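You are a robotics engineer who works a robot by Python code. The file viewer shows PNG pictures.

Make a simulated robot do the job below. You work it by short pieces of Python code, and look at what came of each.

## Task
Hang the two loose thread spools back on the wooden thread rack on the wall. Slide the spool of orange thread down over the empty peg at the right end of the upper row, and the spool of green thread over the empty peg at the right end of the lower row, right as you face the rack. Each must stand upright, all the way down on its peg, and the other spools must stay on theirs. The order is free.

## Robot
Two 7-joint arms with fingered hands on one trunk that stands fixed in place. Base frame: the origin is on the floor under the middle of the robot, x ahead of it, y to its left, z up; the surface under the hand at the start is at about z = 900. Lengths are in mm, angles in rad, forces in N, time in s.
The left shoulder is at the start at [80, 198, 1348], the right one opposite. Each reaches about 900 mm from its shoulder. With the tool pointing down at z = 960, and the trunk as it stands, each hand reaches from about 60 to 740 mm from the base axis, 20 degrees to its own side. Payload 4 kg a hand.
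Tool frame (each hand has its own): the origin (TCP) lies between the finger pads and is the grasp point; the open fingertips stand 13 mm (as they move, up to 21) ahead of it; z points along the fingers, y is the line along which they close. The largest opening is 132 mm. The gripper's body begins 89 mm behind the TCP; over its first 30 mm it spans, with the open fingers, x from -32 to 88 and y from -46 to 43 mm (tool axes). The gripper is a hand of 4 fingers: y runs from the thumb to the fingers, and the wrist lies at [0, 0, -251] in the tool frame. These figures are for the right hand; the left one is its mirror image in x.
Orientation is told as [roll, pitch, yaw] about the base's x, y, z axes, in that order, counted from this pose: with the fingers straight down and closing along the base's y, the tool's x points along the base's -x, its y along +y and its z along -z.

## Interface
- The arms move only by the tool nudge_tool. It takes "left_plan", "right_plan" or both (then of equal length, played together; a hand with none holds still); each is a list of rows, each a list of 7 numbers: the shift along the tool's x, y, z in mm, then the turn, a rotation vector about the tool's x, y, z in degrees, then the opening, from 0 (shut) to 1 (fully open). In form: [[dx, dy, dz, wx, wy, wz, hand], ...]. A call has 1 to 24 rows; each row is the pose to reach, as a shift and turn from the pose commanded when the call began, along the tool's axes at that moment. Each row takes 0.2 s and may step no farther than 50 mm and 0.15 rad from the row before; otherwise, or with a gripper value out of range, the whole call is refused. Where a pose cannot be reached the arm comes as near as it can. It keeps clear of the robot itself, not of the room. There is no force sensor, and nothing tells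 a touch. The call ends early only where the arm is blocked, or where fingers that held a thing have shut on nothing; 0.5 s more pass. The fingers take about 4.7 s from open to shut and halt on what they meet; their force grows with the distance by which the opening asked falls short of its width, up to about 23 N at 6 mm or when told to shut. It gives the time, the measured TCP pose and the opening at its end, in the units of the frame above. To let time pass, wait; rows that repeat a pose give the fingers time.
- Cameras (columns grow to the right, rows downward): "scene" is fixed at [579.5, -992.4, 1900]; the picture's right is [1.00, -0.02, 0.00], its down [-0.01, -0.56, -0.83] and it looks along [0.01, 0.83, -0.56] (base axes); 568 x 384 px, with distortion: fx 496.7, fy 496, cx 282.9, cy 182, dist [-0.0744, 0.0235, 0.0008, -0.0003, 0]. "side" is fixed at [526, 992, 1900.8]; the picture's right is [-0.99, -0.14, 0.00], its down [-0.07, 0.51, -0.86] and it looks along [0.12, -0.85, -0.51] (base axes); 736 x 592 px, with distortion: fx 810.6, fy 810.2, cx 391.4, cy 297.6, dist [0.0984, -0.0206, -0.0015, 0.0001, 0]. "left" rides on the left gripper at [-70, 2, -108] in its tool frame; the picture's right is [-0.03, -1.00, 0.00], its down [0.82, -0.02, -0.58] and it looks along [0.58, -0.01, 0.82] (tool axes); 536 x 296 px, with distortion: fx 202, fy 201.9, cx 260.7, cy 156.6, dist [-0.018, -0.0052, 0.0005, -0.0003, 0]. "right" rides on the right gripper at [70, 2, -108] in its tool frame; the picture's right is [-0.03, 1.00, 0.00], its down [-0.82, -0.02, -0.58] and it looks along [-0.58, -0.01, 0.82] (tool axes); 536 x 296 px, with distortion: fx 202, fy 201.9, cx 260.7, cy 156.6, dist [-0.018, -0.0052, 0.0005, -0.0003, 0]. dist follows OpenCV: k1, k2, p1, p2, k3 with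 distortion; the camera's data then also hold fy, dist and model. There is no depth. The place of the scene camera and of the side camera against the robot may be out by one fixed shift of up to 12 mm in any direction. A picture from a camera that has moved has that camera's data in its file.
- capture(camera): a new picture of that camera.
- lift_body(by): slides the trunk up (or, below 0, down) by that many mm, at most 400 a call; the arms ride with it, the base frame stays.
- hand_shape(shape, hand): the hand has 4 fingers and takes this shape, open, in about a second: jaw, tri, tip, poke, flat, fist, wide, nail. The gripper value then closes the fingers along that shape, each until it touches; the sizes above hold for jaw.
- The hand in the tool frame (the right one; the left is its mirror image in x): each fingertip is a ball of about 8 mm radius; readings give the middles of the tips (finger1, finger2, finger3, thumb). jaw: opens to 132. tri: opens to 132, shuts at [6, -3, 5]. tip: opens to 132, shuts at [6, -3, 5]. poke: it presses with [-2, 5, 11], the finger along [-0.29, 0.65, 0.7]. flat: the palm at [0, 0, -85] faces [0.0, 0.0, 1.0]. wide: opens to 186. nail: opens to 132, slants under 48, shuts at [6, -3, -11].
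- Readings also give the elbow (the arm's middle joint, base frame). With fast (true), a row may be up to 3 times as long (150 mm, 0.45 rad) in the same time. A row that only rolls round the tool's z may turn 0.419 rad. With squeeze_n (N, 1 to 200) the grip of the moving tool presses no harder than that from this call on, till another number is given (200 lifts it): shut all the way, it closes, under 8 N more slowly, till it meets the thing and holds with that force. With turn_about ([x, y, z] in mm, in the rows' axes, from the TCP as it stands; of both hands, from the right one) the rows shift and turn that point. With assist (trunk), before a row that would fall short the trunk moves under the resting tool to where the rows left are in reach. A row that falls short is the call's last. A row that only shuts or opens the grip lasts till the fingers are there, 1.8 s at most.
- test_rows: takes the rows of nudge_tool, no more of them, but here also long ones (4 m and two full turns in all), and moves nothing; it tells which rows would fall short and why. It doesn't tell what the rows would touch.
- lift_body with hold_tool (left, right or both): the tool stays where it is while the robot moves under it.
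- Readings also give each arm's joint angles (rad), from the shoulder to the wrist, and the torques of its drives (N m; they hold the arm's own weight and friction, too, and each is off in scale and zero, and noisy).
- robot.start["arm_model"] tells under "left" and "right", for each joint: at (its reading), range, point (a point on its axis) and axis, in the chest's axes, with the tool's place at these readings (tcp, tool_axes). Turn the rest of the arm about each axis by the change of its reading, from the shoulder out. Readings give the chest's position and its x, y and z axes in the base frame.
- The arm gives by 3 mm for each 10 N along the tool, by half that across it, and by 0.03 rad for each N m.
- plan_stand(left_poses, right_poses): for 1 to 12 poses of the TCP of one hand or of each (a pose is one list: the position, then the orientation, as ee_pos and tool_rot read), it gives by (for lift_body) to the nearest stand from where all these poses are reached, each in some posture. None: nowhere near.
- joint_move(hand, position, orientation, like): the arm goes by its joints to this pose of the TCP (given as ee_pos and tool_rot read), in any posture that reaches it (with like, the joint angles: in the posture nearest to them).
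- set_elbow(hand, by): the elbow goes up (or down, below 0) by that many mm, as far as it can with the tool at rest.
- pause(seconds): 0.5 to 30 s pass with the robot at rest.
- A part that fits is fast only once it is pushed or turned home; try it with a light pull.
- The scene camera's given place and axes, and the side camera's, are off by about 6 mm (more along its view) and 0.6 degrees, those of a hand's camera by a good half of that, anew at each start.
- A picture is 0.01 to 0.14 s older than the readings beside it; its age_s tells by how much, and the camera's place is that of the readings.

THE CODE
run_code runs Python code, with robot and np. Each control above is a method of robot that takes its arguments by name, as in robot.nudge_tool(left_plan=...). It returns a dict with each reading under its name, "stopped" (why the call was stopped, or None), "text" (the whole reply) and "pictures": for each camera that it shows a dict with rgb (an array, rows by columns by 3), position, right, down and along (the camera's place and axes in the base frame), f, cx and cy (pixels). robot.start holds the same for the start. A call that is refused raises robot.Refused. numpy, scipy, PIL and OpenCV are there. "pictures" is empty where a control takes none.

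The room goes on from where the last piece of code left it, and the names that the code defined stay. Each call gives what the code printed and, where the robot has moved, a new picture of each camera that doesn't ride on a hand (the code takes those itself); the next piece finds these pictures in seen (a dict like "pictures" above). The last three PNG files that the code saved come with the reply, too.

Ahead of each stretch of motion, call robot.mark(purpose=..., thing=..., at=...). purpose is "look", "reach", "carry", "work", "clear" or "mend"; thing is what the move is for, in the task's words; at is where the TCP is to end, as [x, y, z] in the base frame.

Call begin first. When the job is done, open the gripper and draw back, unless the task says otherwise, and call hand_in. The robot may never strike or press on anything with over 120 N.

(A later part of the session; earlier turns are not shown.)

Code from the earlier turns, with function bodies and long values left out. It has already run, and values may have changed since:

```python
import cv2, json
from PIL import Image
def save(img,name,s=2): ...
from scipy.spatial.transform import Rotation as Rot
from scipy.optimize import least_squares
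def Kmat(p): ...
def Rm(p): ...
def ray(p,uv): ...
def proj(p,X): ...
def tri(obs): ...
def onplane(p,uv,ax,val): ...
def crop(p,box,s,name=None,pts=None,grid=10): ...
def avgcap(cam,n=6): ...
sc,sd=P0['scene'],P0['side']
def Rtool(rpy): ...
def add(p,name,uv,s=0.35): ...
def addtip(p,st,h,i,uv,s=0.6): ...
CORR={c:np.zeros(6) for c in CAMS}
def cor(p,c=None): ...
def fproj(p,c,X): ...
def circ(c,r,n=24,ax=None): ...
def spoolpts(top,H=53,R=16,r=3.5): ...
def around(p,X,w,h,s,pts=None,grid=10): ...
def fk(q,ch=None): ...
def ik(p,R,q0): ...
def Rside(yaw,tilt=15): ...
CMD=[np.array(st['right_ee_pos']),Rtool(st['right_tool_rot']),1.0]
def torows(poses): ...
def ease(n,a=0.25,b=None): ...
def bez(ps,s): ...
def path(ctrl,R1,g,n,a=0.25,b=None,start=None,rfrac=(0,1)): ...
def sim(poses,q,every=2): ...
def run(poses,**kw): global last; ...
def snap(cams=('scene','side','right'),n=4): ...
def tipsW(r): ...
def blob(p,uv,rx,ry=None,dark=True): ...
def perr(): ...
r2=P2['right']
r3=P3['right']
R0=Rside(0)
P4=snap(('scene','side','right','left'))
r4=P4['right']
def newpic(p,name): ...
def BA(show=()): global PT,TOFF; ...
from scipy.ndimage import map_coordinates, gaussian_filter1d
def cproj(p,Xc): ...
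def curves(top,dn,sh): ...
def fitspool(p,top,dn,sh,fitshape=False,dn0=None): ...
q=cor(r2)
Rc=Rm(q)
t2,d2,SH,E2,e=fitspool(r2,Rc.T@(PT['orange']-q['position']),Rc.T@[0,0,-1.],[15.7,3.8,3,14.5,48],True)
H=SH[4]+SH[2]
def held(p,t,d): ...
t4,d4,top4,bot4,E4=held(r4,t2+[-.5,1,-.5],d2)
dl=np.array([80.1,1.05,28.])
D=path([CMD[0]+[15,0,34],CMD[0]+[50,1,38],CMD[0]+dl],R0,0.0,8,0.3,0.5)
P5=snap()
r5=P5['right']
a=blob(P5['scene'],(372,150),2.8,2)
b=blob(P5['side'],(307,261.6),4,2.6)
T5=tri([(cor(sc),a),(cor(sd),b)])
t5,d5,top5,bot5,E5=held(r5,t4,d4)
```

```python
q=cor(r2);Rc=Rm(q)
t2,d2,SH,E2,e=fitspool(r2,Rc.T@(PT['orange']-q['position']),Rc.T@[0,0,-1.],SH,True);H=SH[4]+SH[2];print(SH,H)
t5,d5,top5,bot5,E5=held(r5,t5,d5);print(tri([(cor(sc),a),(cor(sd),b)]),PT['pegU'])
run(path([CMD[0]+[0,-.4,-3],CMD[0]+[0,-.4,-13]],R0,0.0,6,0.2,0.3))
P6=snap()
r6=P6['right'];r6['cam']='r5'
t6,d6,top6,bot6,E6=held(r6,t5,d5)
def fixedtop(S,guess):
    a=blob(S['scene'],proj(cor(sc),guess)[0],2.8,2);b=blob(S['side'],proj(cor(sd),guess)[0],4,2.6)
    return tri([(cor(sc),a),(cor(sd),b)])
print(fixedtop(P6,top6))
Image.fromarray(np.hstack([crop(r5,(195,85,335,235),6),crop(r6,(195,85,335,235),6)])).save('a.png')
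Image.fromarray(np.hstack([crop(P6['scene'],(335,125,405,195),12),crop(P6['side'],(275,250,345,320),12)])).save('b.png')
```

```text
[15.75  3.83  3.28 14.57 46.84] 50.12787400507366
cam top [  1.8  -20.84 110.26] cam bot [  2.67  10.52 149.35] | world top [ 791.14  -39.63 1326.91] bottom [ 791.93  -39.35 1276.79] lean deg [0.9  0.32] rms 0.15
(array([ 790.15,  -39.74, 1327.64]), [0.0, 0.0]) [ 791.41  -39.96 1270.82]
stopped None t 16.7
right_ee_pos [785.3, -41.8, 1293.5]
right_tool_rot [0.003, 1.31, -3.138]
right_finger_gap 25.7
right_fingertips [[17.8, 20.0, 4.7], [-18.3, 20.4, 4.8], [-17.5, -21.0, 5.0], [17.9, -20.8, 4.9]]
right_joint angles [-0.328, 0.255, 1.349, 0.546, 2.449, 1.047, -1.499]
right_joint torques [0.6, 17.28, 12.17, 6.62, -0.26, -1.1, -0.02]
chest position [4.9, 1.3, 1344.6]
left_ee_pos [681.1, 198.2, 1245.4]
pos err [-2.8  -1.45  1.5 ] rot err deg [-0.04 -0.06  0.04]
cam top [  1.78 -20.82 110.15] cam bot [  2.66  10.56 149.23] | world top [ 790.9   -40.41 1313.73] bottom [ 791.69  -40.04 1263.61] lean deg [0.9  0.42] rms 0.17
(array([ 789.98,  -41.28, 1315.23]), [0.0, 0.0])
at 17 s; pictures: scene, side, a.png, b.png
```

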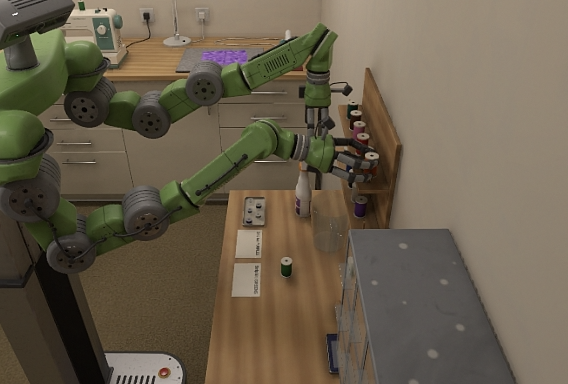

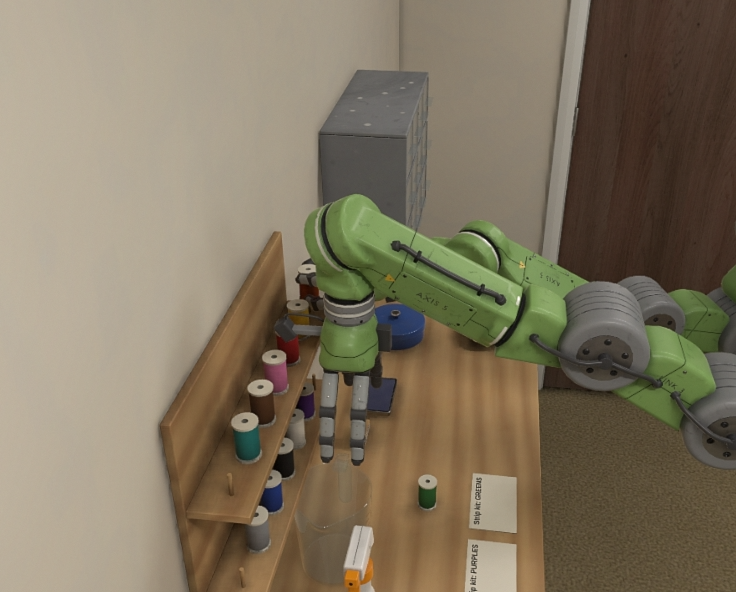

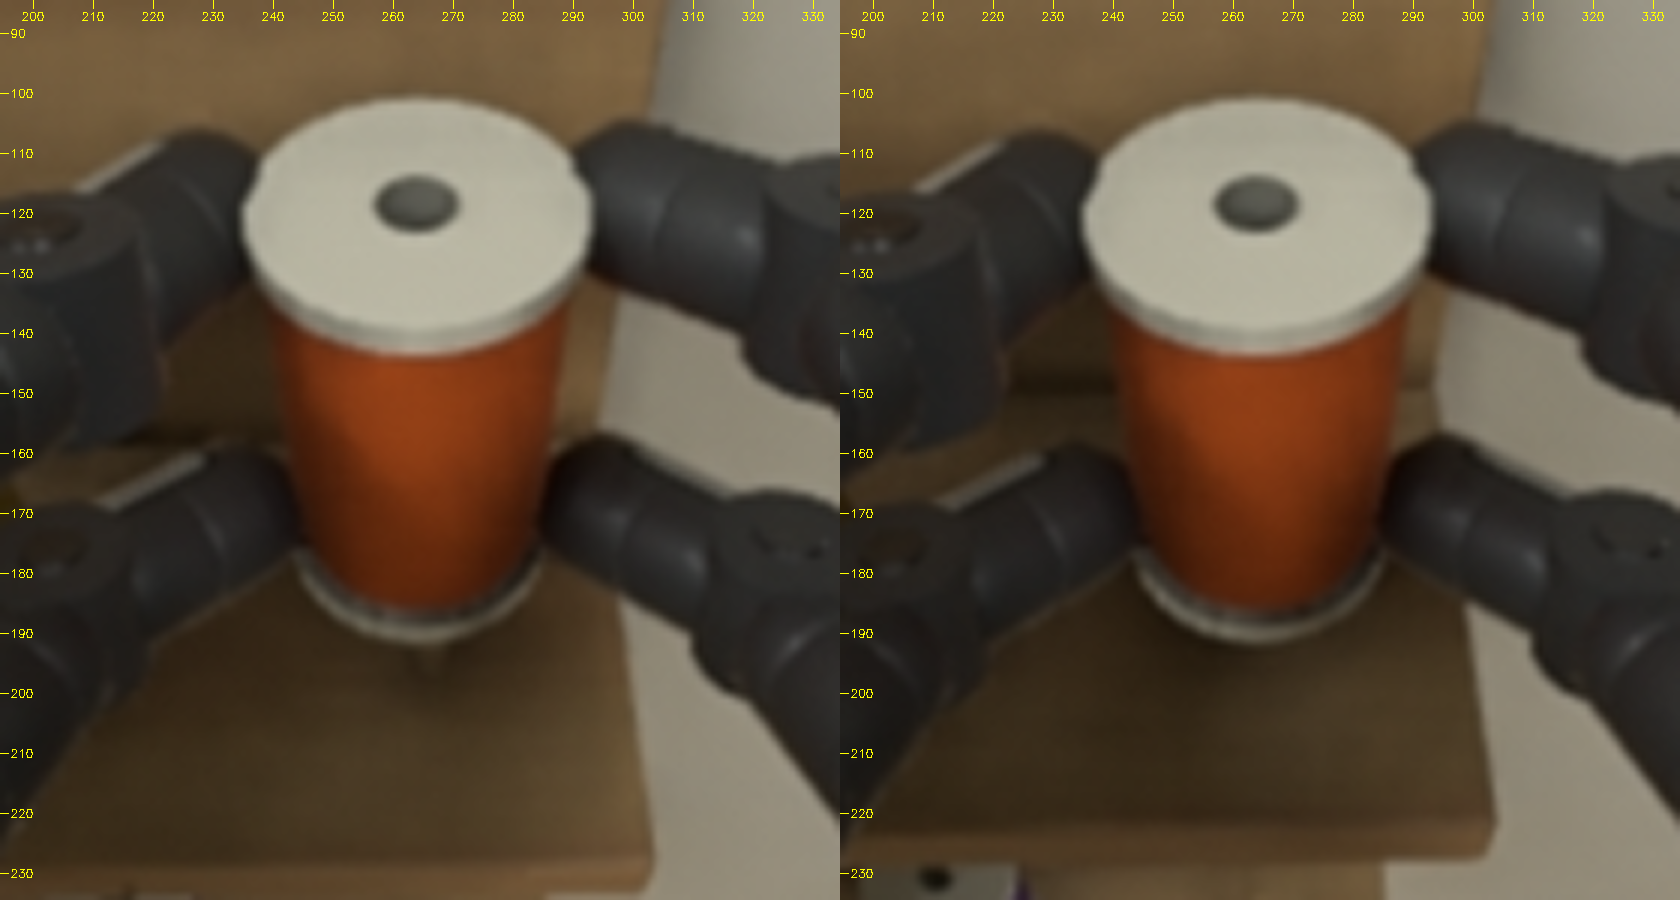

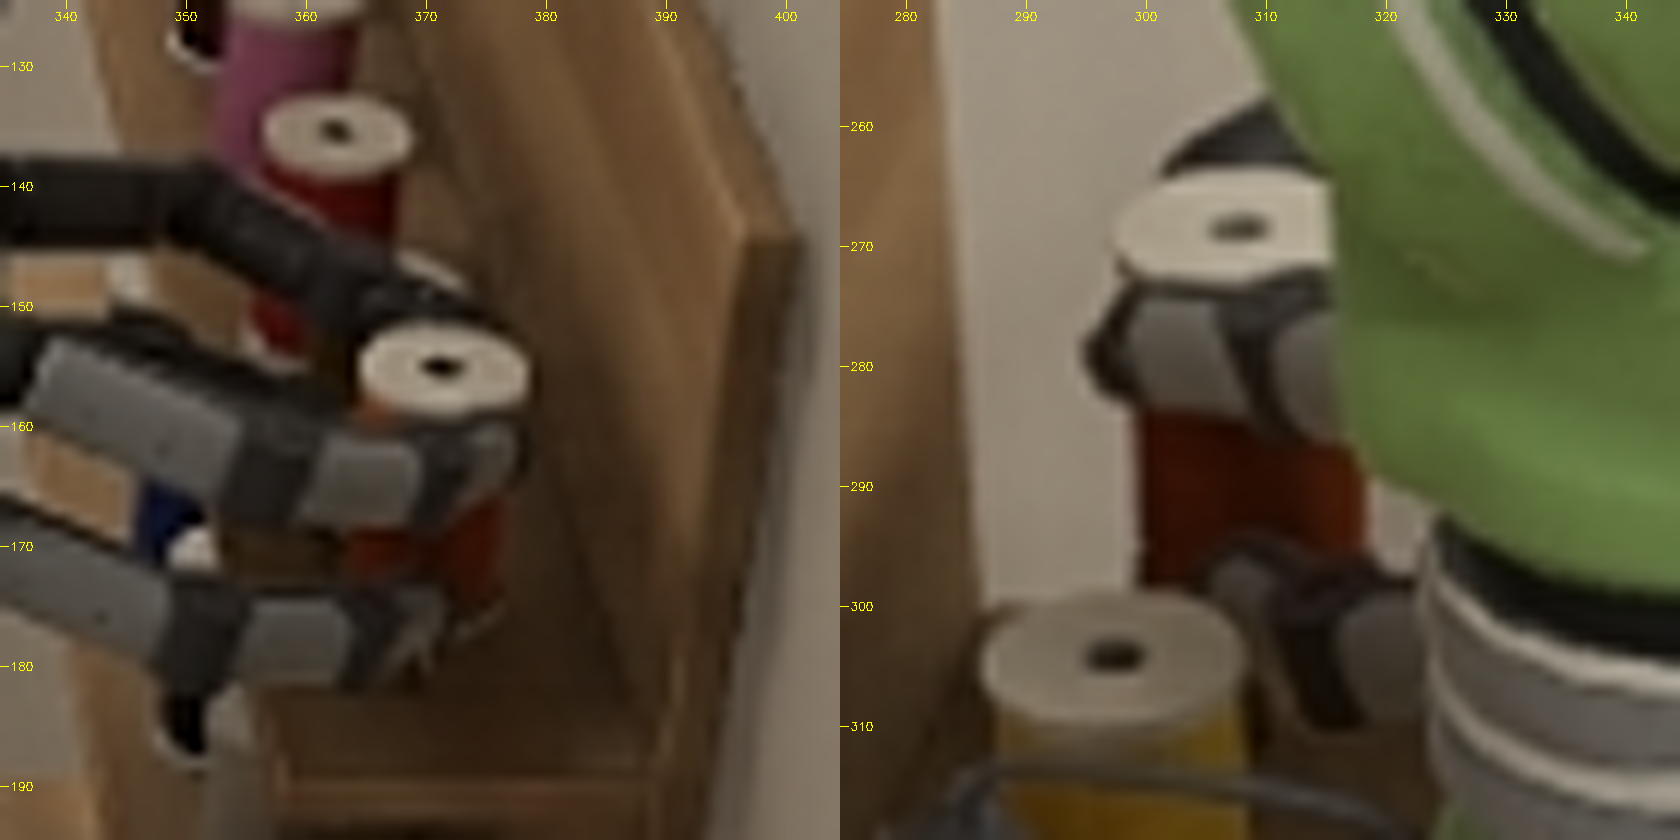

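```python
run(path([CMD[0]+[.4,.3,-22.3]],R0,0.0,6,0.2,0.5))
P7=snap()
r7=P7['right'];r7['cam']='r5'
t7,d7,top7,bot7,E7=held(r7,t6,d6)
print(fixedtop(P7,top7),PT['yellow'])
crop(r7,(0,0,536,296),3,'a.png',grid=20)
Image.fromarray(np.hstack([crop(P7['scene'],(335,125,405,195),12),crop(P7['side'],(275,250,345,320),12)])).save('b.png')
```

```text
stopped None t 18.1
right_ee_pos [786.2, -41.1, 1270.5]
right_tool_rot [0.007, 1.309, -3.135]
right_finger_gap 25.7
right_fingertips [[17.8, 20.0, 4.7], [-18.3, 20.4, 4.8], [-17.5, -21.0, 5.0], [17.9, -20.8, 4.9]]
right_joint angles [-0.33, 0.215, 1.33, 0.569, 2.447, 1.005, -1.466]
right_joint torques [0.35, 16.51, 12.45, 6.89, -0.25, -0.98, 0.01]
chest position [4.8, 1.3, 1344.6]
left_ee_pos [681.0, 198.1, 1245.4]
pos err [-2.3  -1.05  0.8 ] rot err deg [-0.1  -0.   -0.01]
cam top [  1.78 -20.85 110.14] cam bot [  2.7   10.46 149.28] | world top [ 790.17  -39.94 1292.4 ] bottom [ 791.02  -39.63 1242.28] lean deg [0.98 0.36] rms 0.16
(array([ 790.38,  -40.41, 1293.03]), [0.0, 0.0]) [ 791.42   25.   1292.84]
at 18 s; pictures: scene, side, a.png, b.png
```

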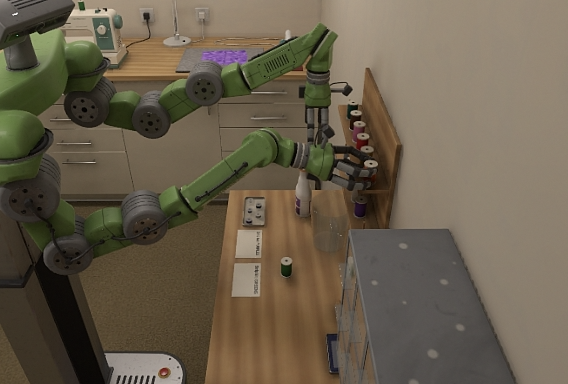

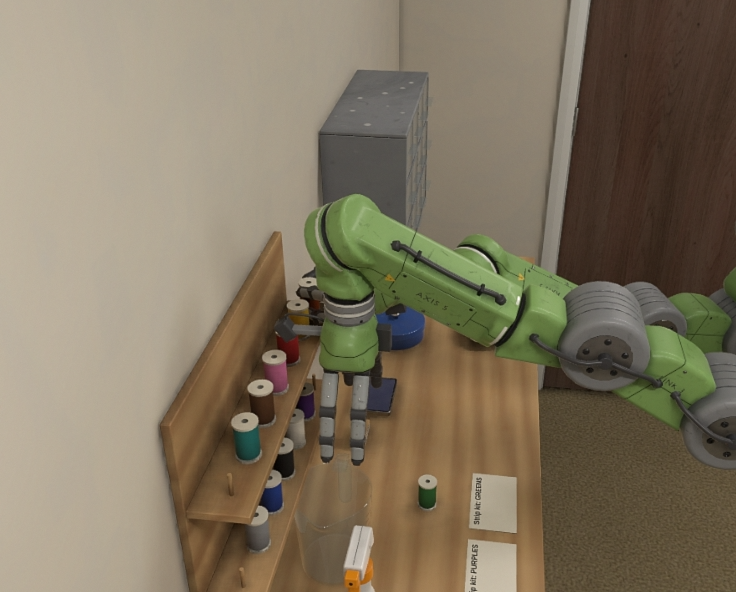

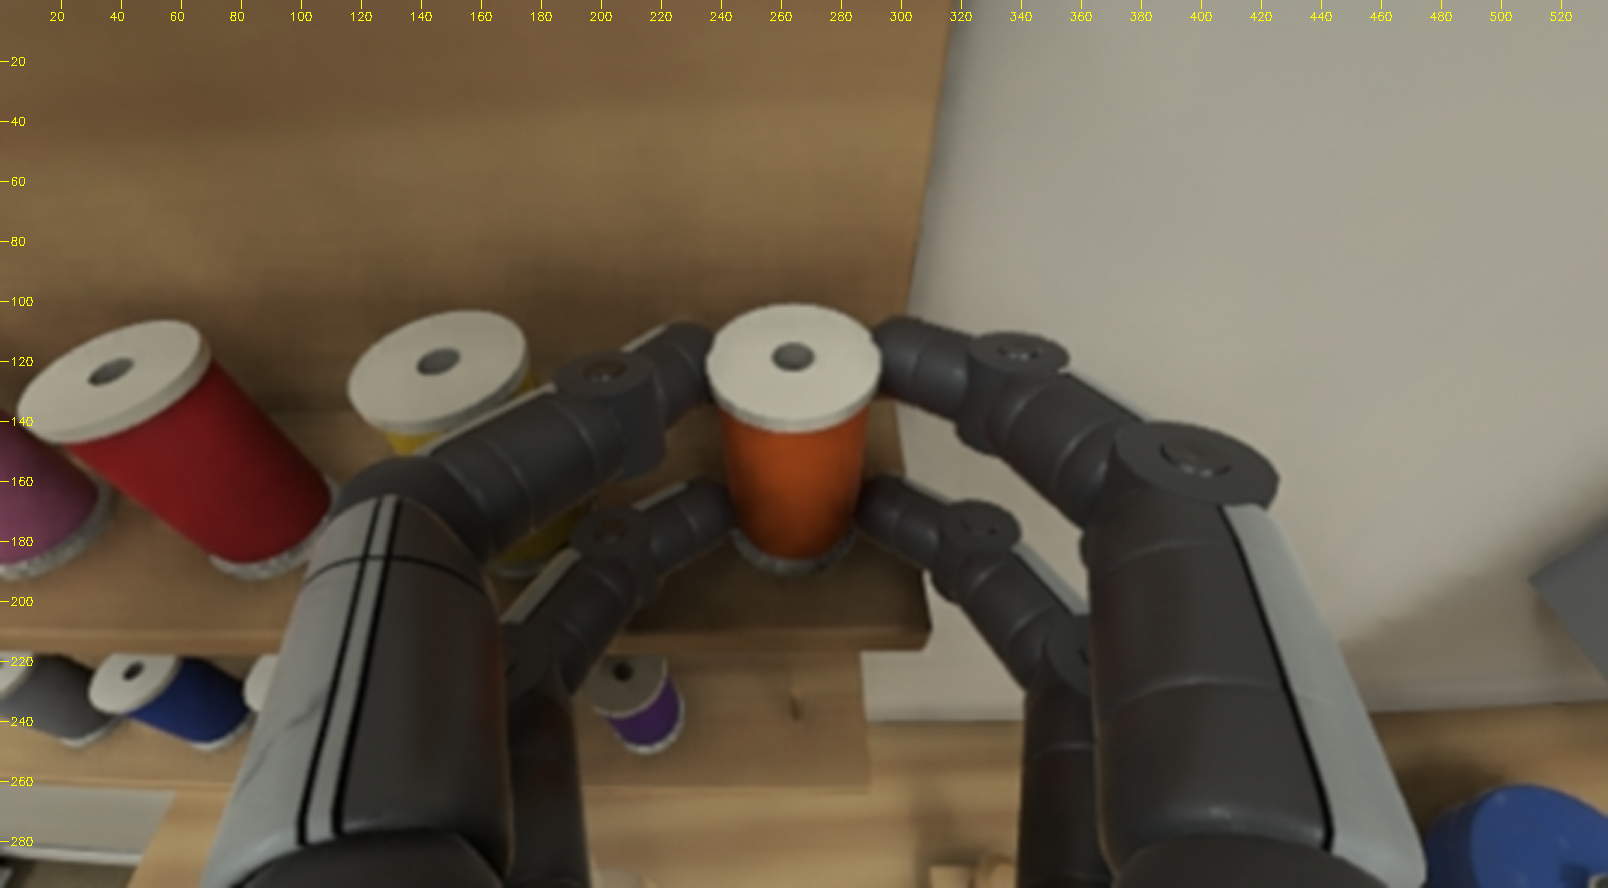

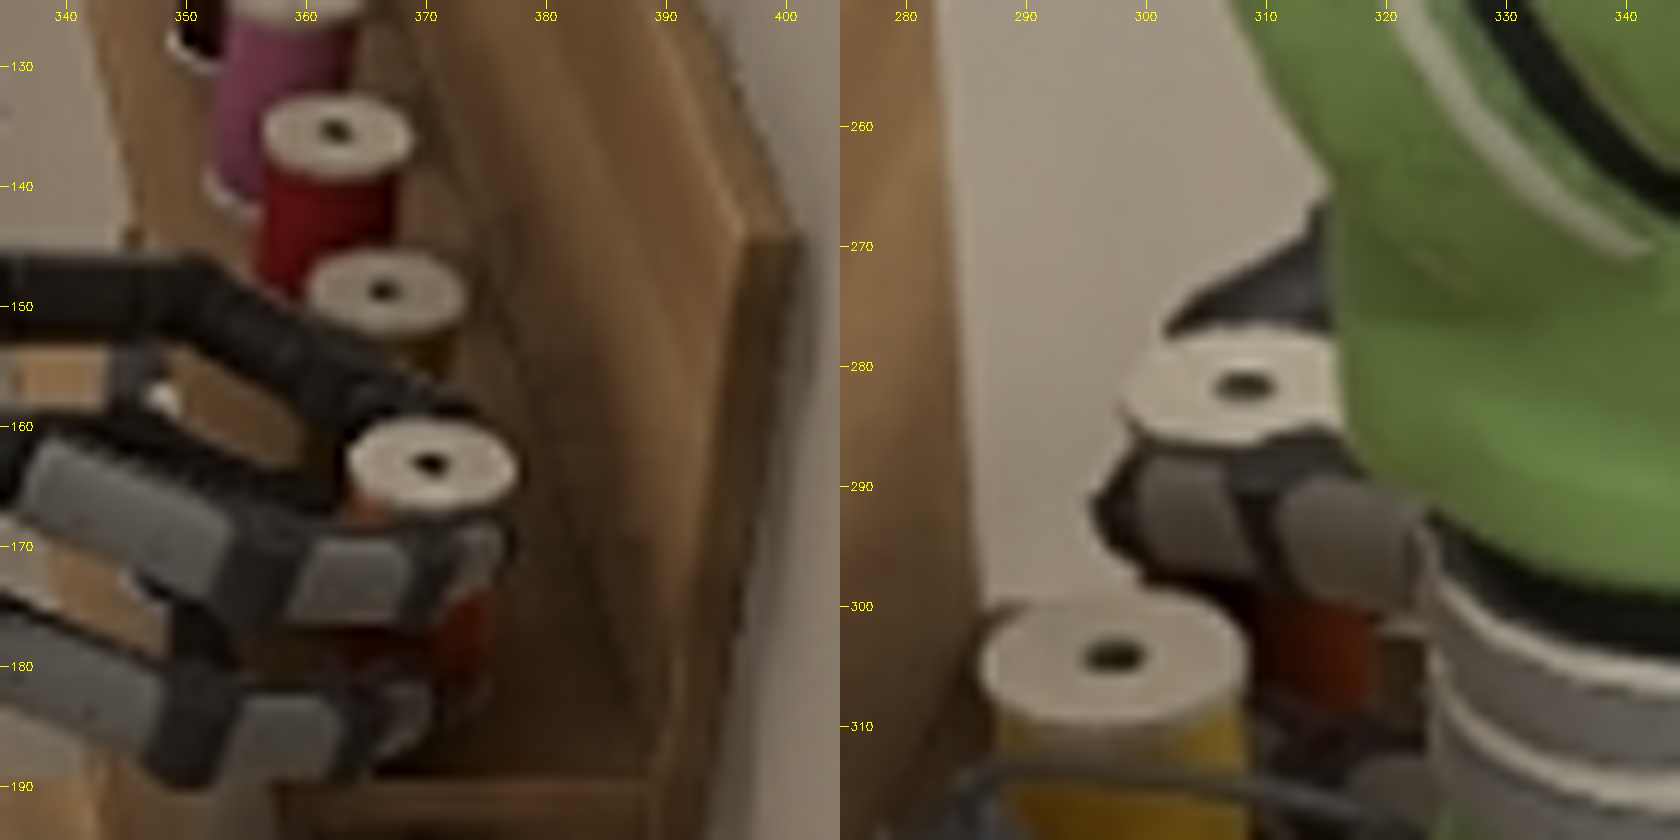

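```python
newpic(r7,'r7');CORR['r7']=CORR['r5'].copy()
for n,uv,r in [('yellow',(145.5,120),(12,8)),('red',(36.5,123.5),(12,8)),('blue',(44,223),(5.5,4.5)),('purple',(207.2,223.3),(5,4.5))]:
    b=blob(r7,uv,*r);add(r7,n,b,.25)
p=CMD[0].copy()
back=p+[-55,0,2]
robot.mark(purpose="clear",thing="spool of orange thread",at=[float(v) for v in back])
run([(p,R0,0.32)]+path([p+[-20,0,3],back],R0,0.32,5,0.5,0.2))
gg=np.r_[PT['green'][:2]+[-3.0,0.5],930.4]
G=path([[620,-25,1240],[500,0,1010],gg+[-70,0,12],gg],R0,0.38,20,0.15,0.6)
for x in G: print(x[0])
sim(G,last['right_joint angles'],4)
tr=robot.test_rows(right_plan=torows(G))['text'];print(tr)
P8=snap()
print(fixedtop(P8,top7))
crop(P8['right'],(0,0,536,296),3,'a.png',grid=20)
```

```text
stopped None t 20.6
right_ee_pos [731.9, -41.2, 1272.0]
right_tool_rot [0.004, 1.309, -3.138]
right_finger_gap 41.5
right_fingertips [[18.4, 28.5, 4.9], [-18.2, 28.8, 4.8], [-17.8, -29.3, 5.1], [17.9, -29.1, 4.7]]
right_joint angles [-0.368, -0.047, 1.503, 0.731, 2.396, 1.101, -1.496]
right_joint torques [0.22, 14.29, 12.07, 6.19, -0.33, -0.84, -0.04]
chest position [4.5, 1.2, 1344.6]
left_ee_pos [681.0, 198.0, 1245.4]
pos err [-1.6  -1.15  0.3 ] rot err deg [-0.06 -0.   -0.02]
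[ 727.89  -39.3  1269.95]
[ 711.68  -37.04 1263.02]
[ 686.79  -33.33 1247.41]
[ 660.    -29.05 1224.42]
[ 636.    -24.95 1198.5 ]
[ 614.39  -21.01 1170.52]
[ 595.01  -17.23 1140.93]
[ 577.91  -13.61 1109.96]
[ 563.89  -10.28 1079.06]
[ 553.61   -7.39 1049.83]
[ 547.14   -4.93 1022.55]
[544.73  -2.91 997.57]
[546.8   -1.35 975.53]
[553.55  -0.29 957.59]
[563.79   0.28 945.  ]
[574.8    0.51 937.54]
[584.37   0.59 933.56]
[591.51   0.6  931.57]
[595.86   0.61 930.66]
[597.32   0.61 930.4 ]
3 [ 660.  -29. 1224.] [-0.46 -0.42  1.56  1.    2.28  1.1  -1.38] 0.0 elb [ 170. -153. 1156.] wr [ 417.  -29. 1289.]
7 [ 578.  -14. 1110.] [-0.63 -0.74  1.37  1.28  2.03  1.   -1.02] 0.0 elb [  92. -190. 1108.] wr [ 335.  -14. 1175.]
11 [545.  -3. 998.] [-0.72 -0.71  1.1   1.25  1.78  0.92 -0.62] 0.0 elb [  72. -206. 1077.] wr [ 302.   -3. 1063.]
15 [575.   1. 938.] [-0.67 -0.51  0.92  1.09  1.69  0.8  -0.42] 0.0 elb [  95. -187. 1060.] wr [ 332.    0. 1003.]
19 [597.   1. 930.] [-0.63 -0.42  0.88  1.03  1.7   0.74 -0.4 ] 0.0 elb [ 111. -176. 1059.] wr [355.   1. 995.]
every row is in reach
right fingertips at the last pose, as now bent (base frame): [[605.0, -29.0, 947.0], [596.0, -29.0, 913.0], [596.0, 29.0, 913.0], [605.0, 29.0, 947.0]]
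(array([ 791.26,  -40.2 , 1292.87]), [0.1, 0.1])
at 21 s; pictures: scene, side, a.png
```

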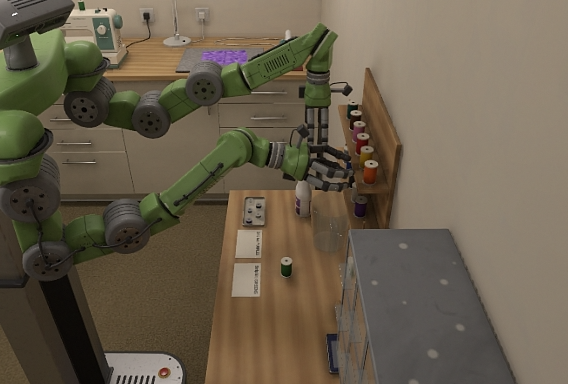

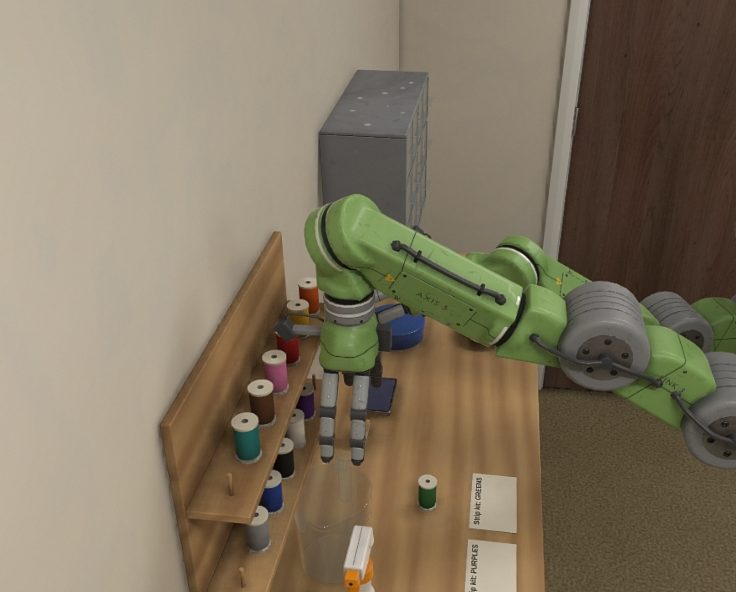

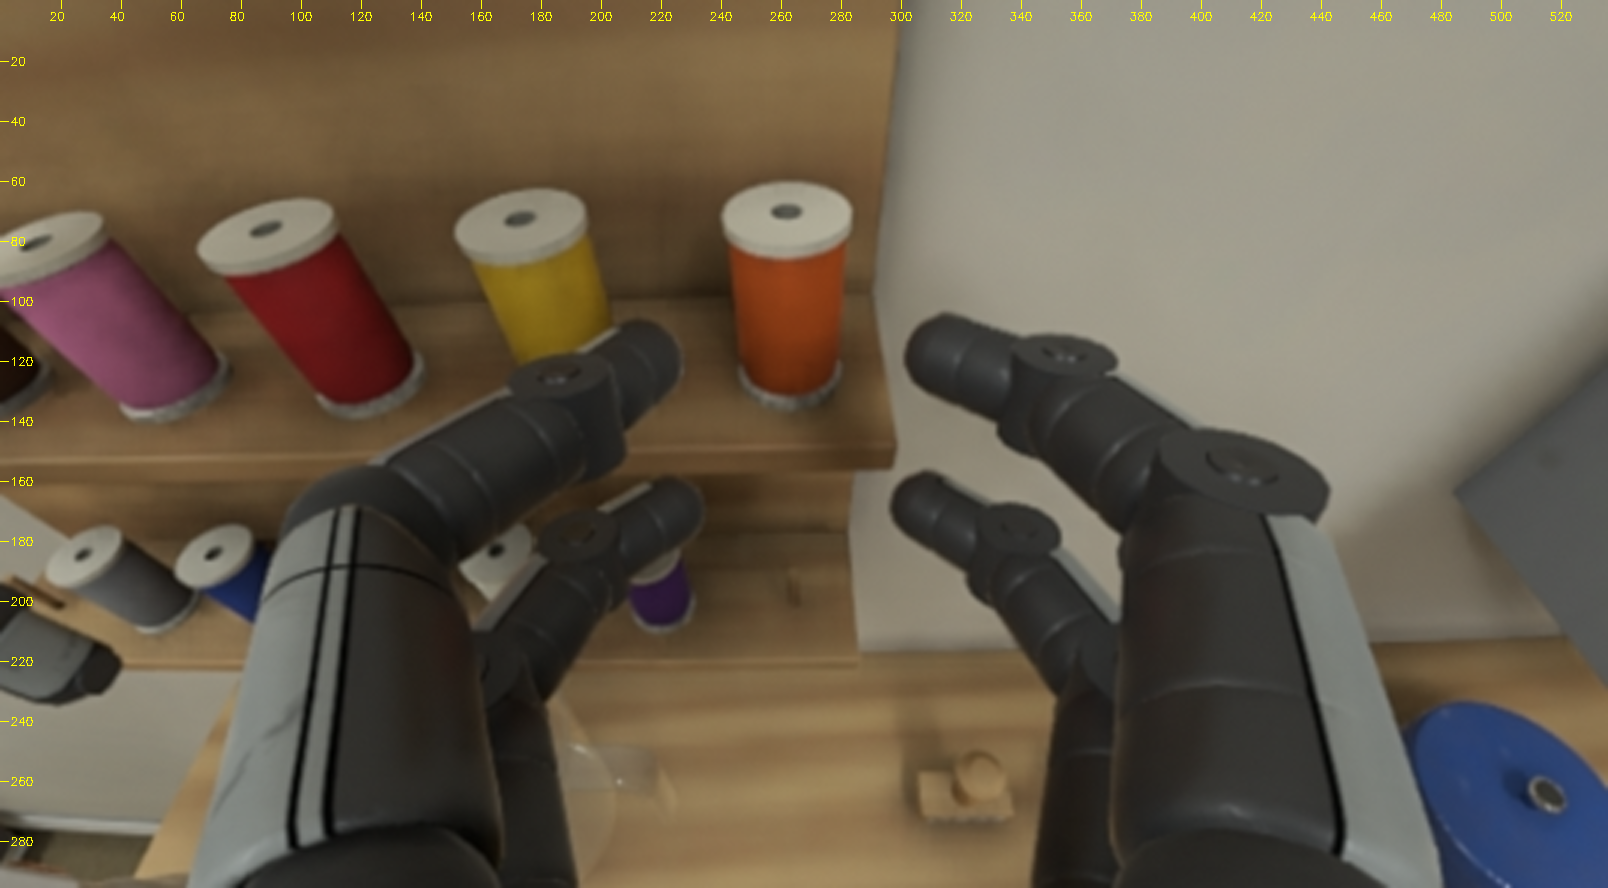

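```python
r8=P8['right'];newpic(r8,'r8');CORR['r8']=CORR['r5'].copy()
for n,uv,r in [('orange2',(262,70),(8.5,4.5)),('yellow',(173,72.5),(8.5,4.5)),('red',(88.3,75.8),(9,5)),('pink',(11.5,80.5),(9,5)),('blue',(71,184),(5.5,4.5)),('grey',(27.3,184.2),(5,4)),('white',(165,183),(5,4))]:
    add(r8,n,blob(r8,uv,*r),.25)
add(sc,'orange2',blob(P8['scene'],proj(cor(sc),top7)[0],2.8,2),.15);add(sd,'orange2',blob(P8['side'],proj(cor(sd),top7)[0],4,2.6),.15)
robot.mark(purpose="reach",thing="spool of green thread",at=[float(v) for v in gg])
G=path([[620,-25,1240],[525,0,1040],gg+[-62,0,30],gg+[-25,0,8]],R0,0.38,17,0.15,0.5)
run(G)
P9=snap()
r9=P9['right'];newpic(r9,'r9')
q=cor(r9);Rc=Rm(q)
uv=blob(r9,proj(q,PT['green'])[0],10,7);print(uv,proj(q,PT['green']));add(r9,'green',uv,.3)
BA(['green','pegL','purple','pegU','orange2'])
q=cor(r2);Rc=Rm(q)
t2,d2,SH,E2,e=fitspool(r2,Rc.T@(PT['orange']-q['position']),Rc.T@[0,0,-1.],SH,True);H=SH[4]+SH[2];print(SH,H)
t5,d5,top5,bot5,E5=held(r5,t5,d5)
t7,d7,top7,bot7,E7=held(r7,t7,d7)
q=cor(r9);Rc=Rm(q)
t9,d9,top9,bot9,E9=held(r9,Rc.T@(PT['green']-q['position']),Rc.T@[0,0,-1.])
need=Rc@((t9+25*d9)-(t7+25*d7));print('need',need,'planned',gg-CMD[0])
crop(r9,(0,0,536,296),3,'a.png',pts=E9,grid=20)
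```

```text
stopped None t 24.3
right_ee_pos [570.1, 0.8, 938.2]
right_tool_rot [0.004, 1.31, -3.139]
right_finger_gap 49.7
right_fingertips [[18.0, 32.9, 5.1], [-17.5, 33.4, 5.1], [-18.5, -32.8, 4.8], [17.9, -33.2, 4.8]]
right_joint angles [-0.679, -0.539, 0.937, 1.114, 1.691, 0.812, -0.433]
right_joint torques [0.73, 6.4, 10.14, 6.81, -0.61, -0.39, -0.08]
chest position [4.3, 0.2, 1343.5]
left_ee_pos [680.6, 198.0, 1245.3]
pos err [-2.22  0.19 -0.2 ] rot err deg [-0.06 -0.06 -0.07]
[263.55 103.25] [[263.7  103.57]]
scene [-5.05  3.94 -5.11] [-0.46 -0.08 -0.42]
side [ 6.1  -0.53  0.11] [-0.09 -0.1   0.19]
left [1.64 1.31 5.3 ] [-0.04  0.23  0.18]
right [-2.62 -2.1   5.11] [-0.2  -0.12 -0.1 ]
r0 [-3.25 -2.24  4.82] [-0.22 -0.18 -0.27]
r1 [-2.71 -2.89  5.45] [-0.23 -0.19 -0.13]
r2 [-2.54 -1.55  5.15] [-0.23 -0.13 -0.1 ]
r4 [-1.43 -1.87  5.07] [-0.45 -0.14 -0.08]
r5 [-2.96 -1.65  5.55] [-0.14 -0.07  0.  ]
r7 [-2.21 -2.01  5.62] [-0.18 -0.06 -0.01]
r8 [-2.4  -1.25  5.58] [-0.33 -0.04 -0.12]
r9 [-2.59 -2.1   5.14] [-0.22 -0.12 -0.09]
tipoff [0.38 1.38] rack [ 791.22  -39.89 1291.94    0.04   64.94  148.75   21.49] cost 88.21944646216687 213
green [600.26   0.13 952.31]
pegL [ 791.23  -39.89 1121.68]
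purple [ 791.08   25.04 1143.14]
pegU [ 791.22  -39.91 1270.43]
orange2 [ 791.13  -39.75 1292.72]
  res side pegLleft [ 0.27 -0.81]
  res r8 white [2.44 1.02]
[15.73  3.82  3.28 14.55 46.78] 50.0590592583945
cam top [  1.79 -20.81 110.1 ] cam bot [  2.67  10.5  149.15] | world top [ 790.98  -39.64 1326.8 ] bottom [ 791.76  -39.38 1276.75] lean deg [0.9 0.3] rms 0.15
cam top [  1.78 -20.82 109.98] cam bot [  2.7   10.44 149.07] | world top [ 790.27  -40.71 1292.38] bottom [ 791.09  -40.43 1242.33] lean deg [0.93 0.32] rms 0.16
cam top [  1.91 -34.87 131.63] cam bot [  3.03  -3.11 170.31] | world top [599.89   0.09 952.62] bottom [600.07   0.19 902.56] lean deg [0.2  0.12] rms 0.3
need [24.31 -0.16 -7.73] planned [25.  0. -8.]
at 24 s; pictures: scene, side, a.png
```

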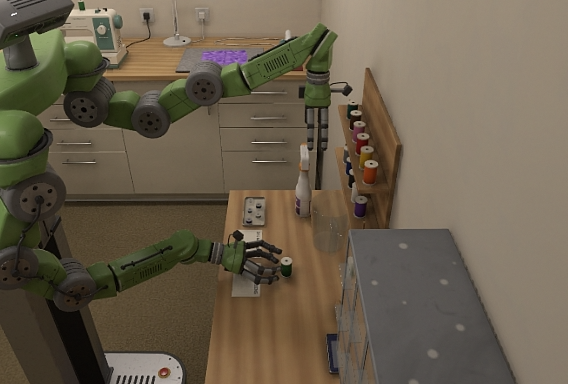

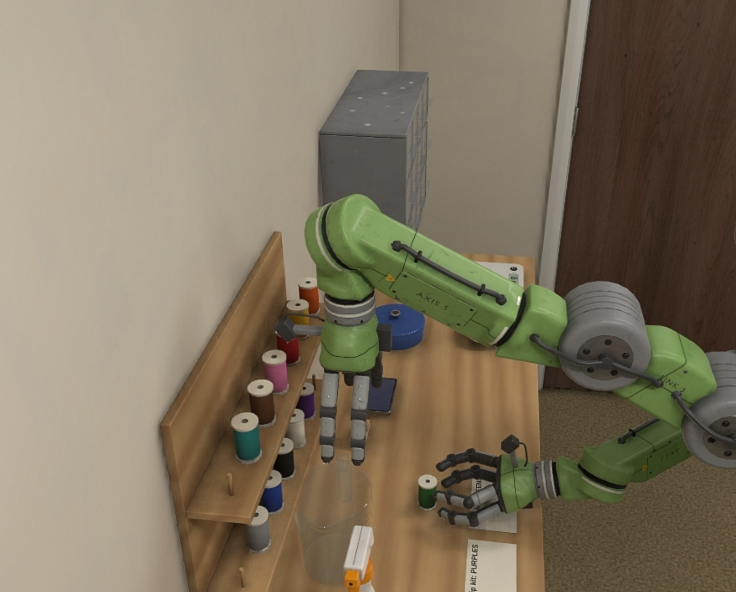

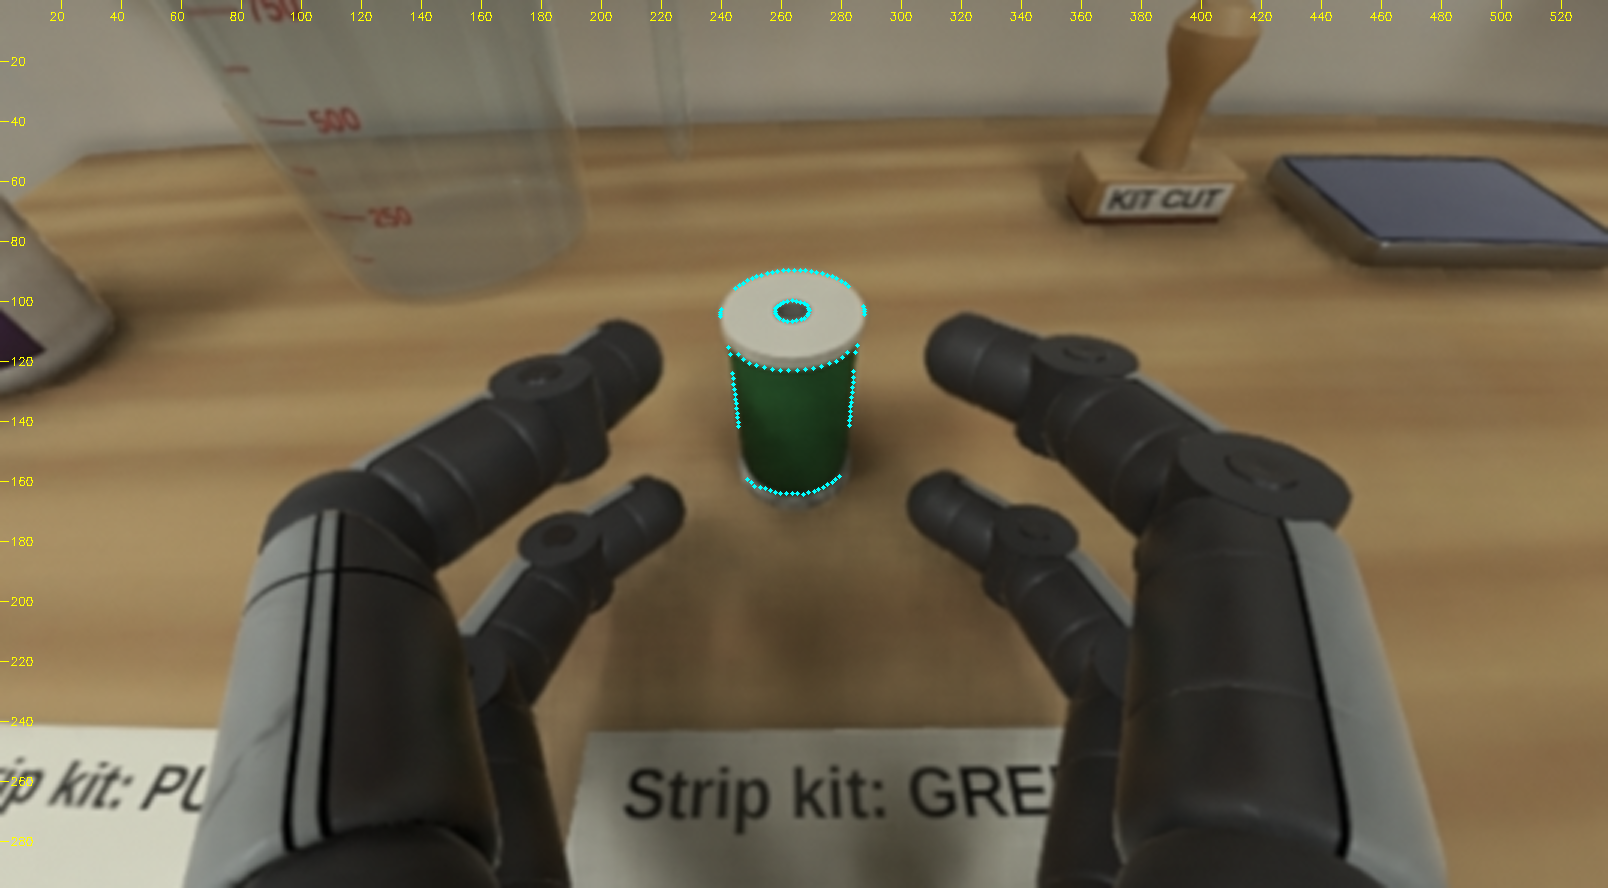

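```python
t=CMD[0]+[24.7,0,-7.8]
run(path([CMD[0]+[10,0,-6],t],R0,0.33,5,0.3,0.6)+[(t,R0,0.33),(t,R0,0.0),(t,R0,0.0),(t,R0,0.0)],squeeze_n=7.5)
P10=snap()
r10=P10['right'];r10['cam']='r9'
t10,d10,top10,bot10,E10=held(r10,t7,d7)
print(fixedtop(P10,PT['green']))
Image.fromarray(np.hstack([crop(r3,(195,85,335,205),6),crop(r10,(195,85,335,205),6,pts=E10)])).save('a.png')
```

```text
stopped None t 27.2
right_ee_pos [593.7, -0.6, 931.9]
right_tool_rot [0.005, 1.308, -3.137]
right_finger_gap 26.2
right_fingertips [[18.1, 18.9, 5.0], [-18.5, 18.9, 4.6], [-18.1, -21.3, 4.8], [18.7, -20.8, 5.3]]
right_joint angles [-0.634, -0.452, 0.902, 1.044, 1.705, 0.756, -0.417]
right_joint torques [0.53, 7.79, 9.87, 6.41, -0.56, -0.35, -0.01]
chest position [4.3, 0.3, 1343.5]
left_ee_pos [681.5, 197.7, 1244.0]
pos err [-3.32 -1.21  1.3 ] rot err deg [-0.07  0.06 -0.01]
cam top [  1.04 -20.17 110.59] cam bot [  1.75  10.3  150.3 ] | world top [599.85   0.49 952.49] bottom [601.68   1.01 902.47] lean deg [2.1 0.6] rms 0.29
(array([599.26,   0.91, 952.6 ]), [0.1, 0.1])
at 27 s; pictures: scene, side, a.png
```

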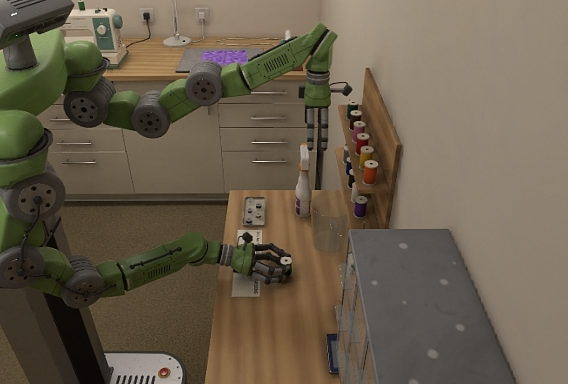

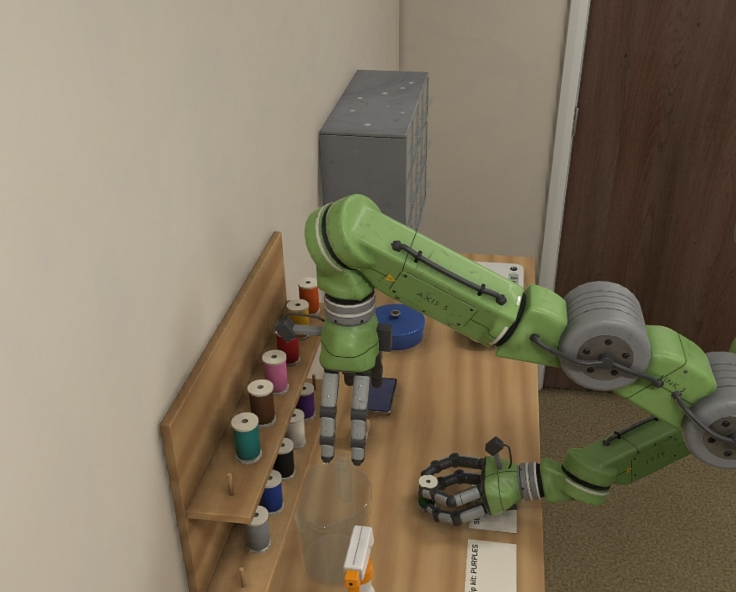

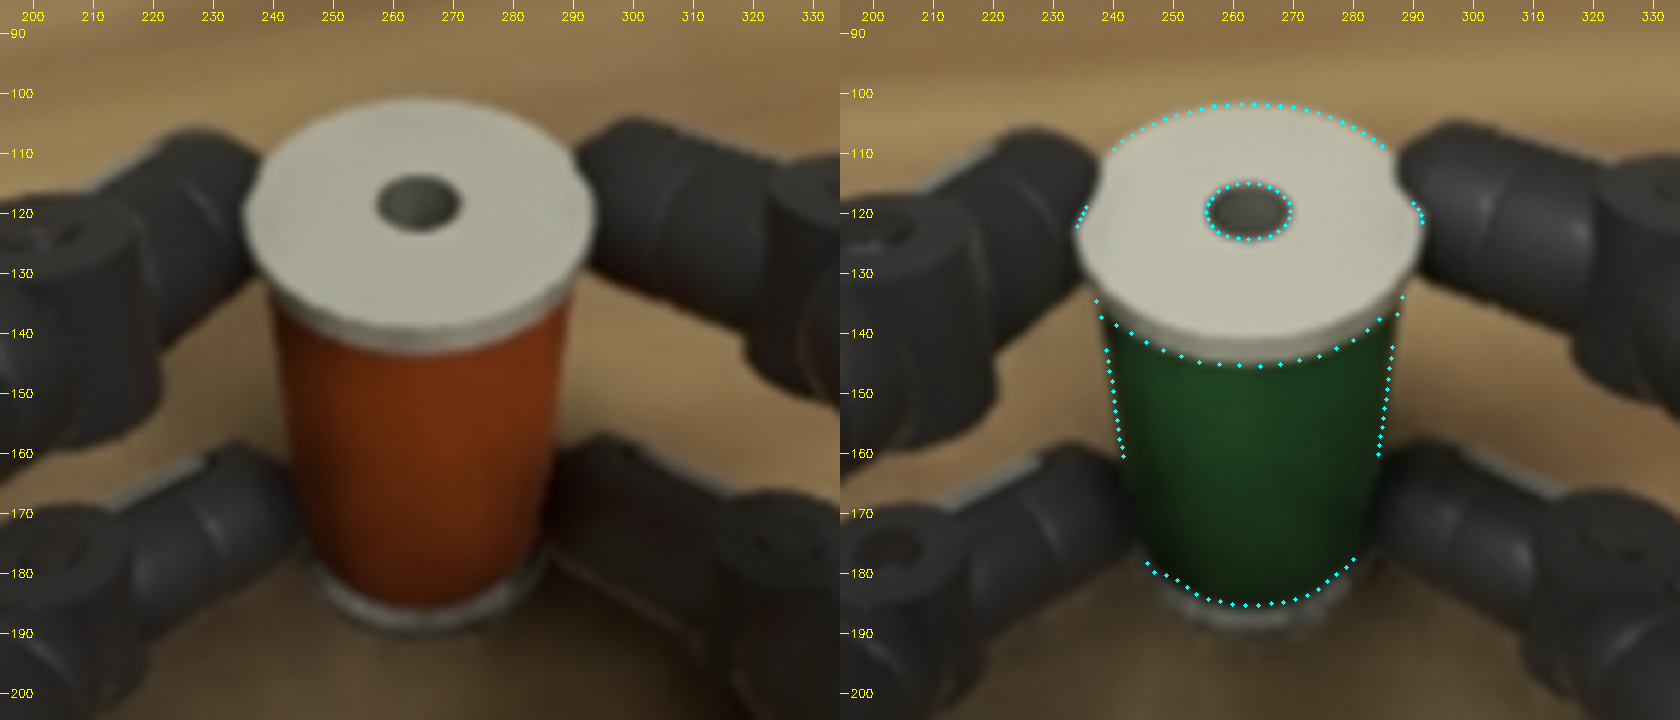

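```python
Rg=Rot.from_rotvec(np.radians([-.5,1.9,0])).as_matrix()@R0
robot.mark(purpose="carry",thing="spool of green thread",at=[785.,-40.,1122.])
C=path([CMD[0]+[0,0,90],[660,-38,1095],[708,-41,1128]],Rg,0.0,12,0.3,0.35,rfrac=(0.1,1))
tr=robot.test_rows(right_plan=torows(C))['text'];print(tr)
assert tr.startswith('every')
run(C)
P11=snap()
r11=P11['right'];newpic(r11,'r11');CORR['r11']=CORR['r4'].copy()
crop(r11,(0,0,536,296),3,'a.png',pts=proj(cor(r11),[PT[k] for k in ['pegL','purple','white','black']]),grid=20)
Image.fromarray(np.hstack([crop(r10,(195,55,335,205),6),crop(r11,(195,55,335,205),6)])).save('b.png')
crop(P11['scene'],(270,165,400,245),10,'c.png')
```

```text
every row is in reach
right fingertips at the last pose, as now bent (base frame): [[716.0, -60.0, 1145.0], [705.0, -61.0, 1110.0], [706.0, -21.0, 1110.0], [716.0, -20.0, 1145.0]]
stopped None t 30.1
right_ee_pos [706.0, -41.8, 1129.3]
right_tool_rot [0.037, 1.28, -3.104]
right_finger_gap 26.3
right_fingertips [[18.1, 18.9, 5.0], [-17.6, 18.3, 5.3], [-18.1, -21.3, 4.8], [18.7, -20.8, 5.3]]
right_joint angles [-0.389, -0.316, 1.382, 0.848, 2.344, 0.86, -1.246]
right_joint torques [0.1, 11.47, 12.59, 7.3, -0.38, -1.02, 0.0]
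chest position [4.9, -0.0, 1343.3]
left_ee_pos [681.8, 197.7, 1243.9]
pos err [-2.  -0.8  1.3] rot err deg [-0.11 -0.25  0.12]
at 30 s; pictures: scene, side, a.png, b.png, c.png
```

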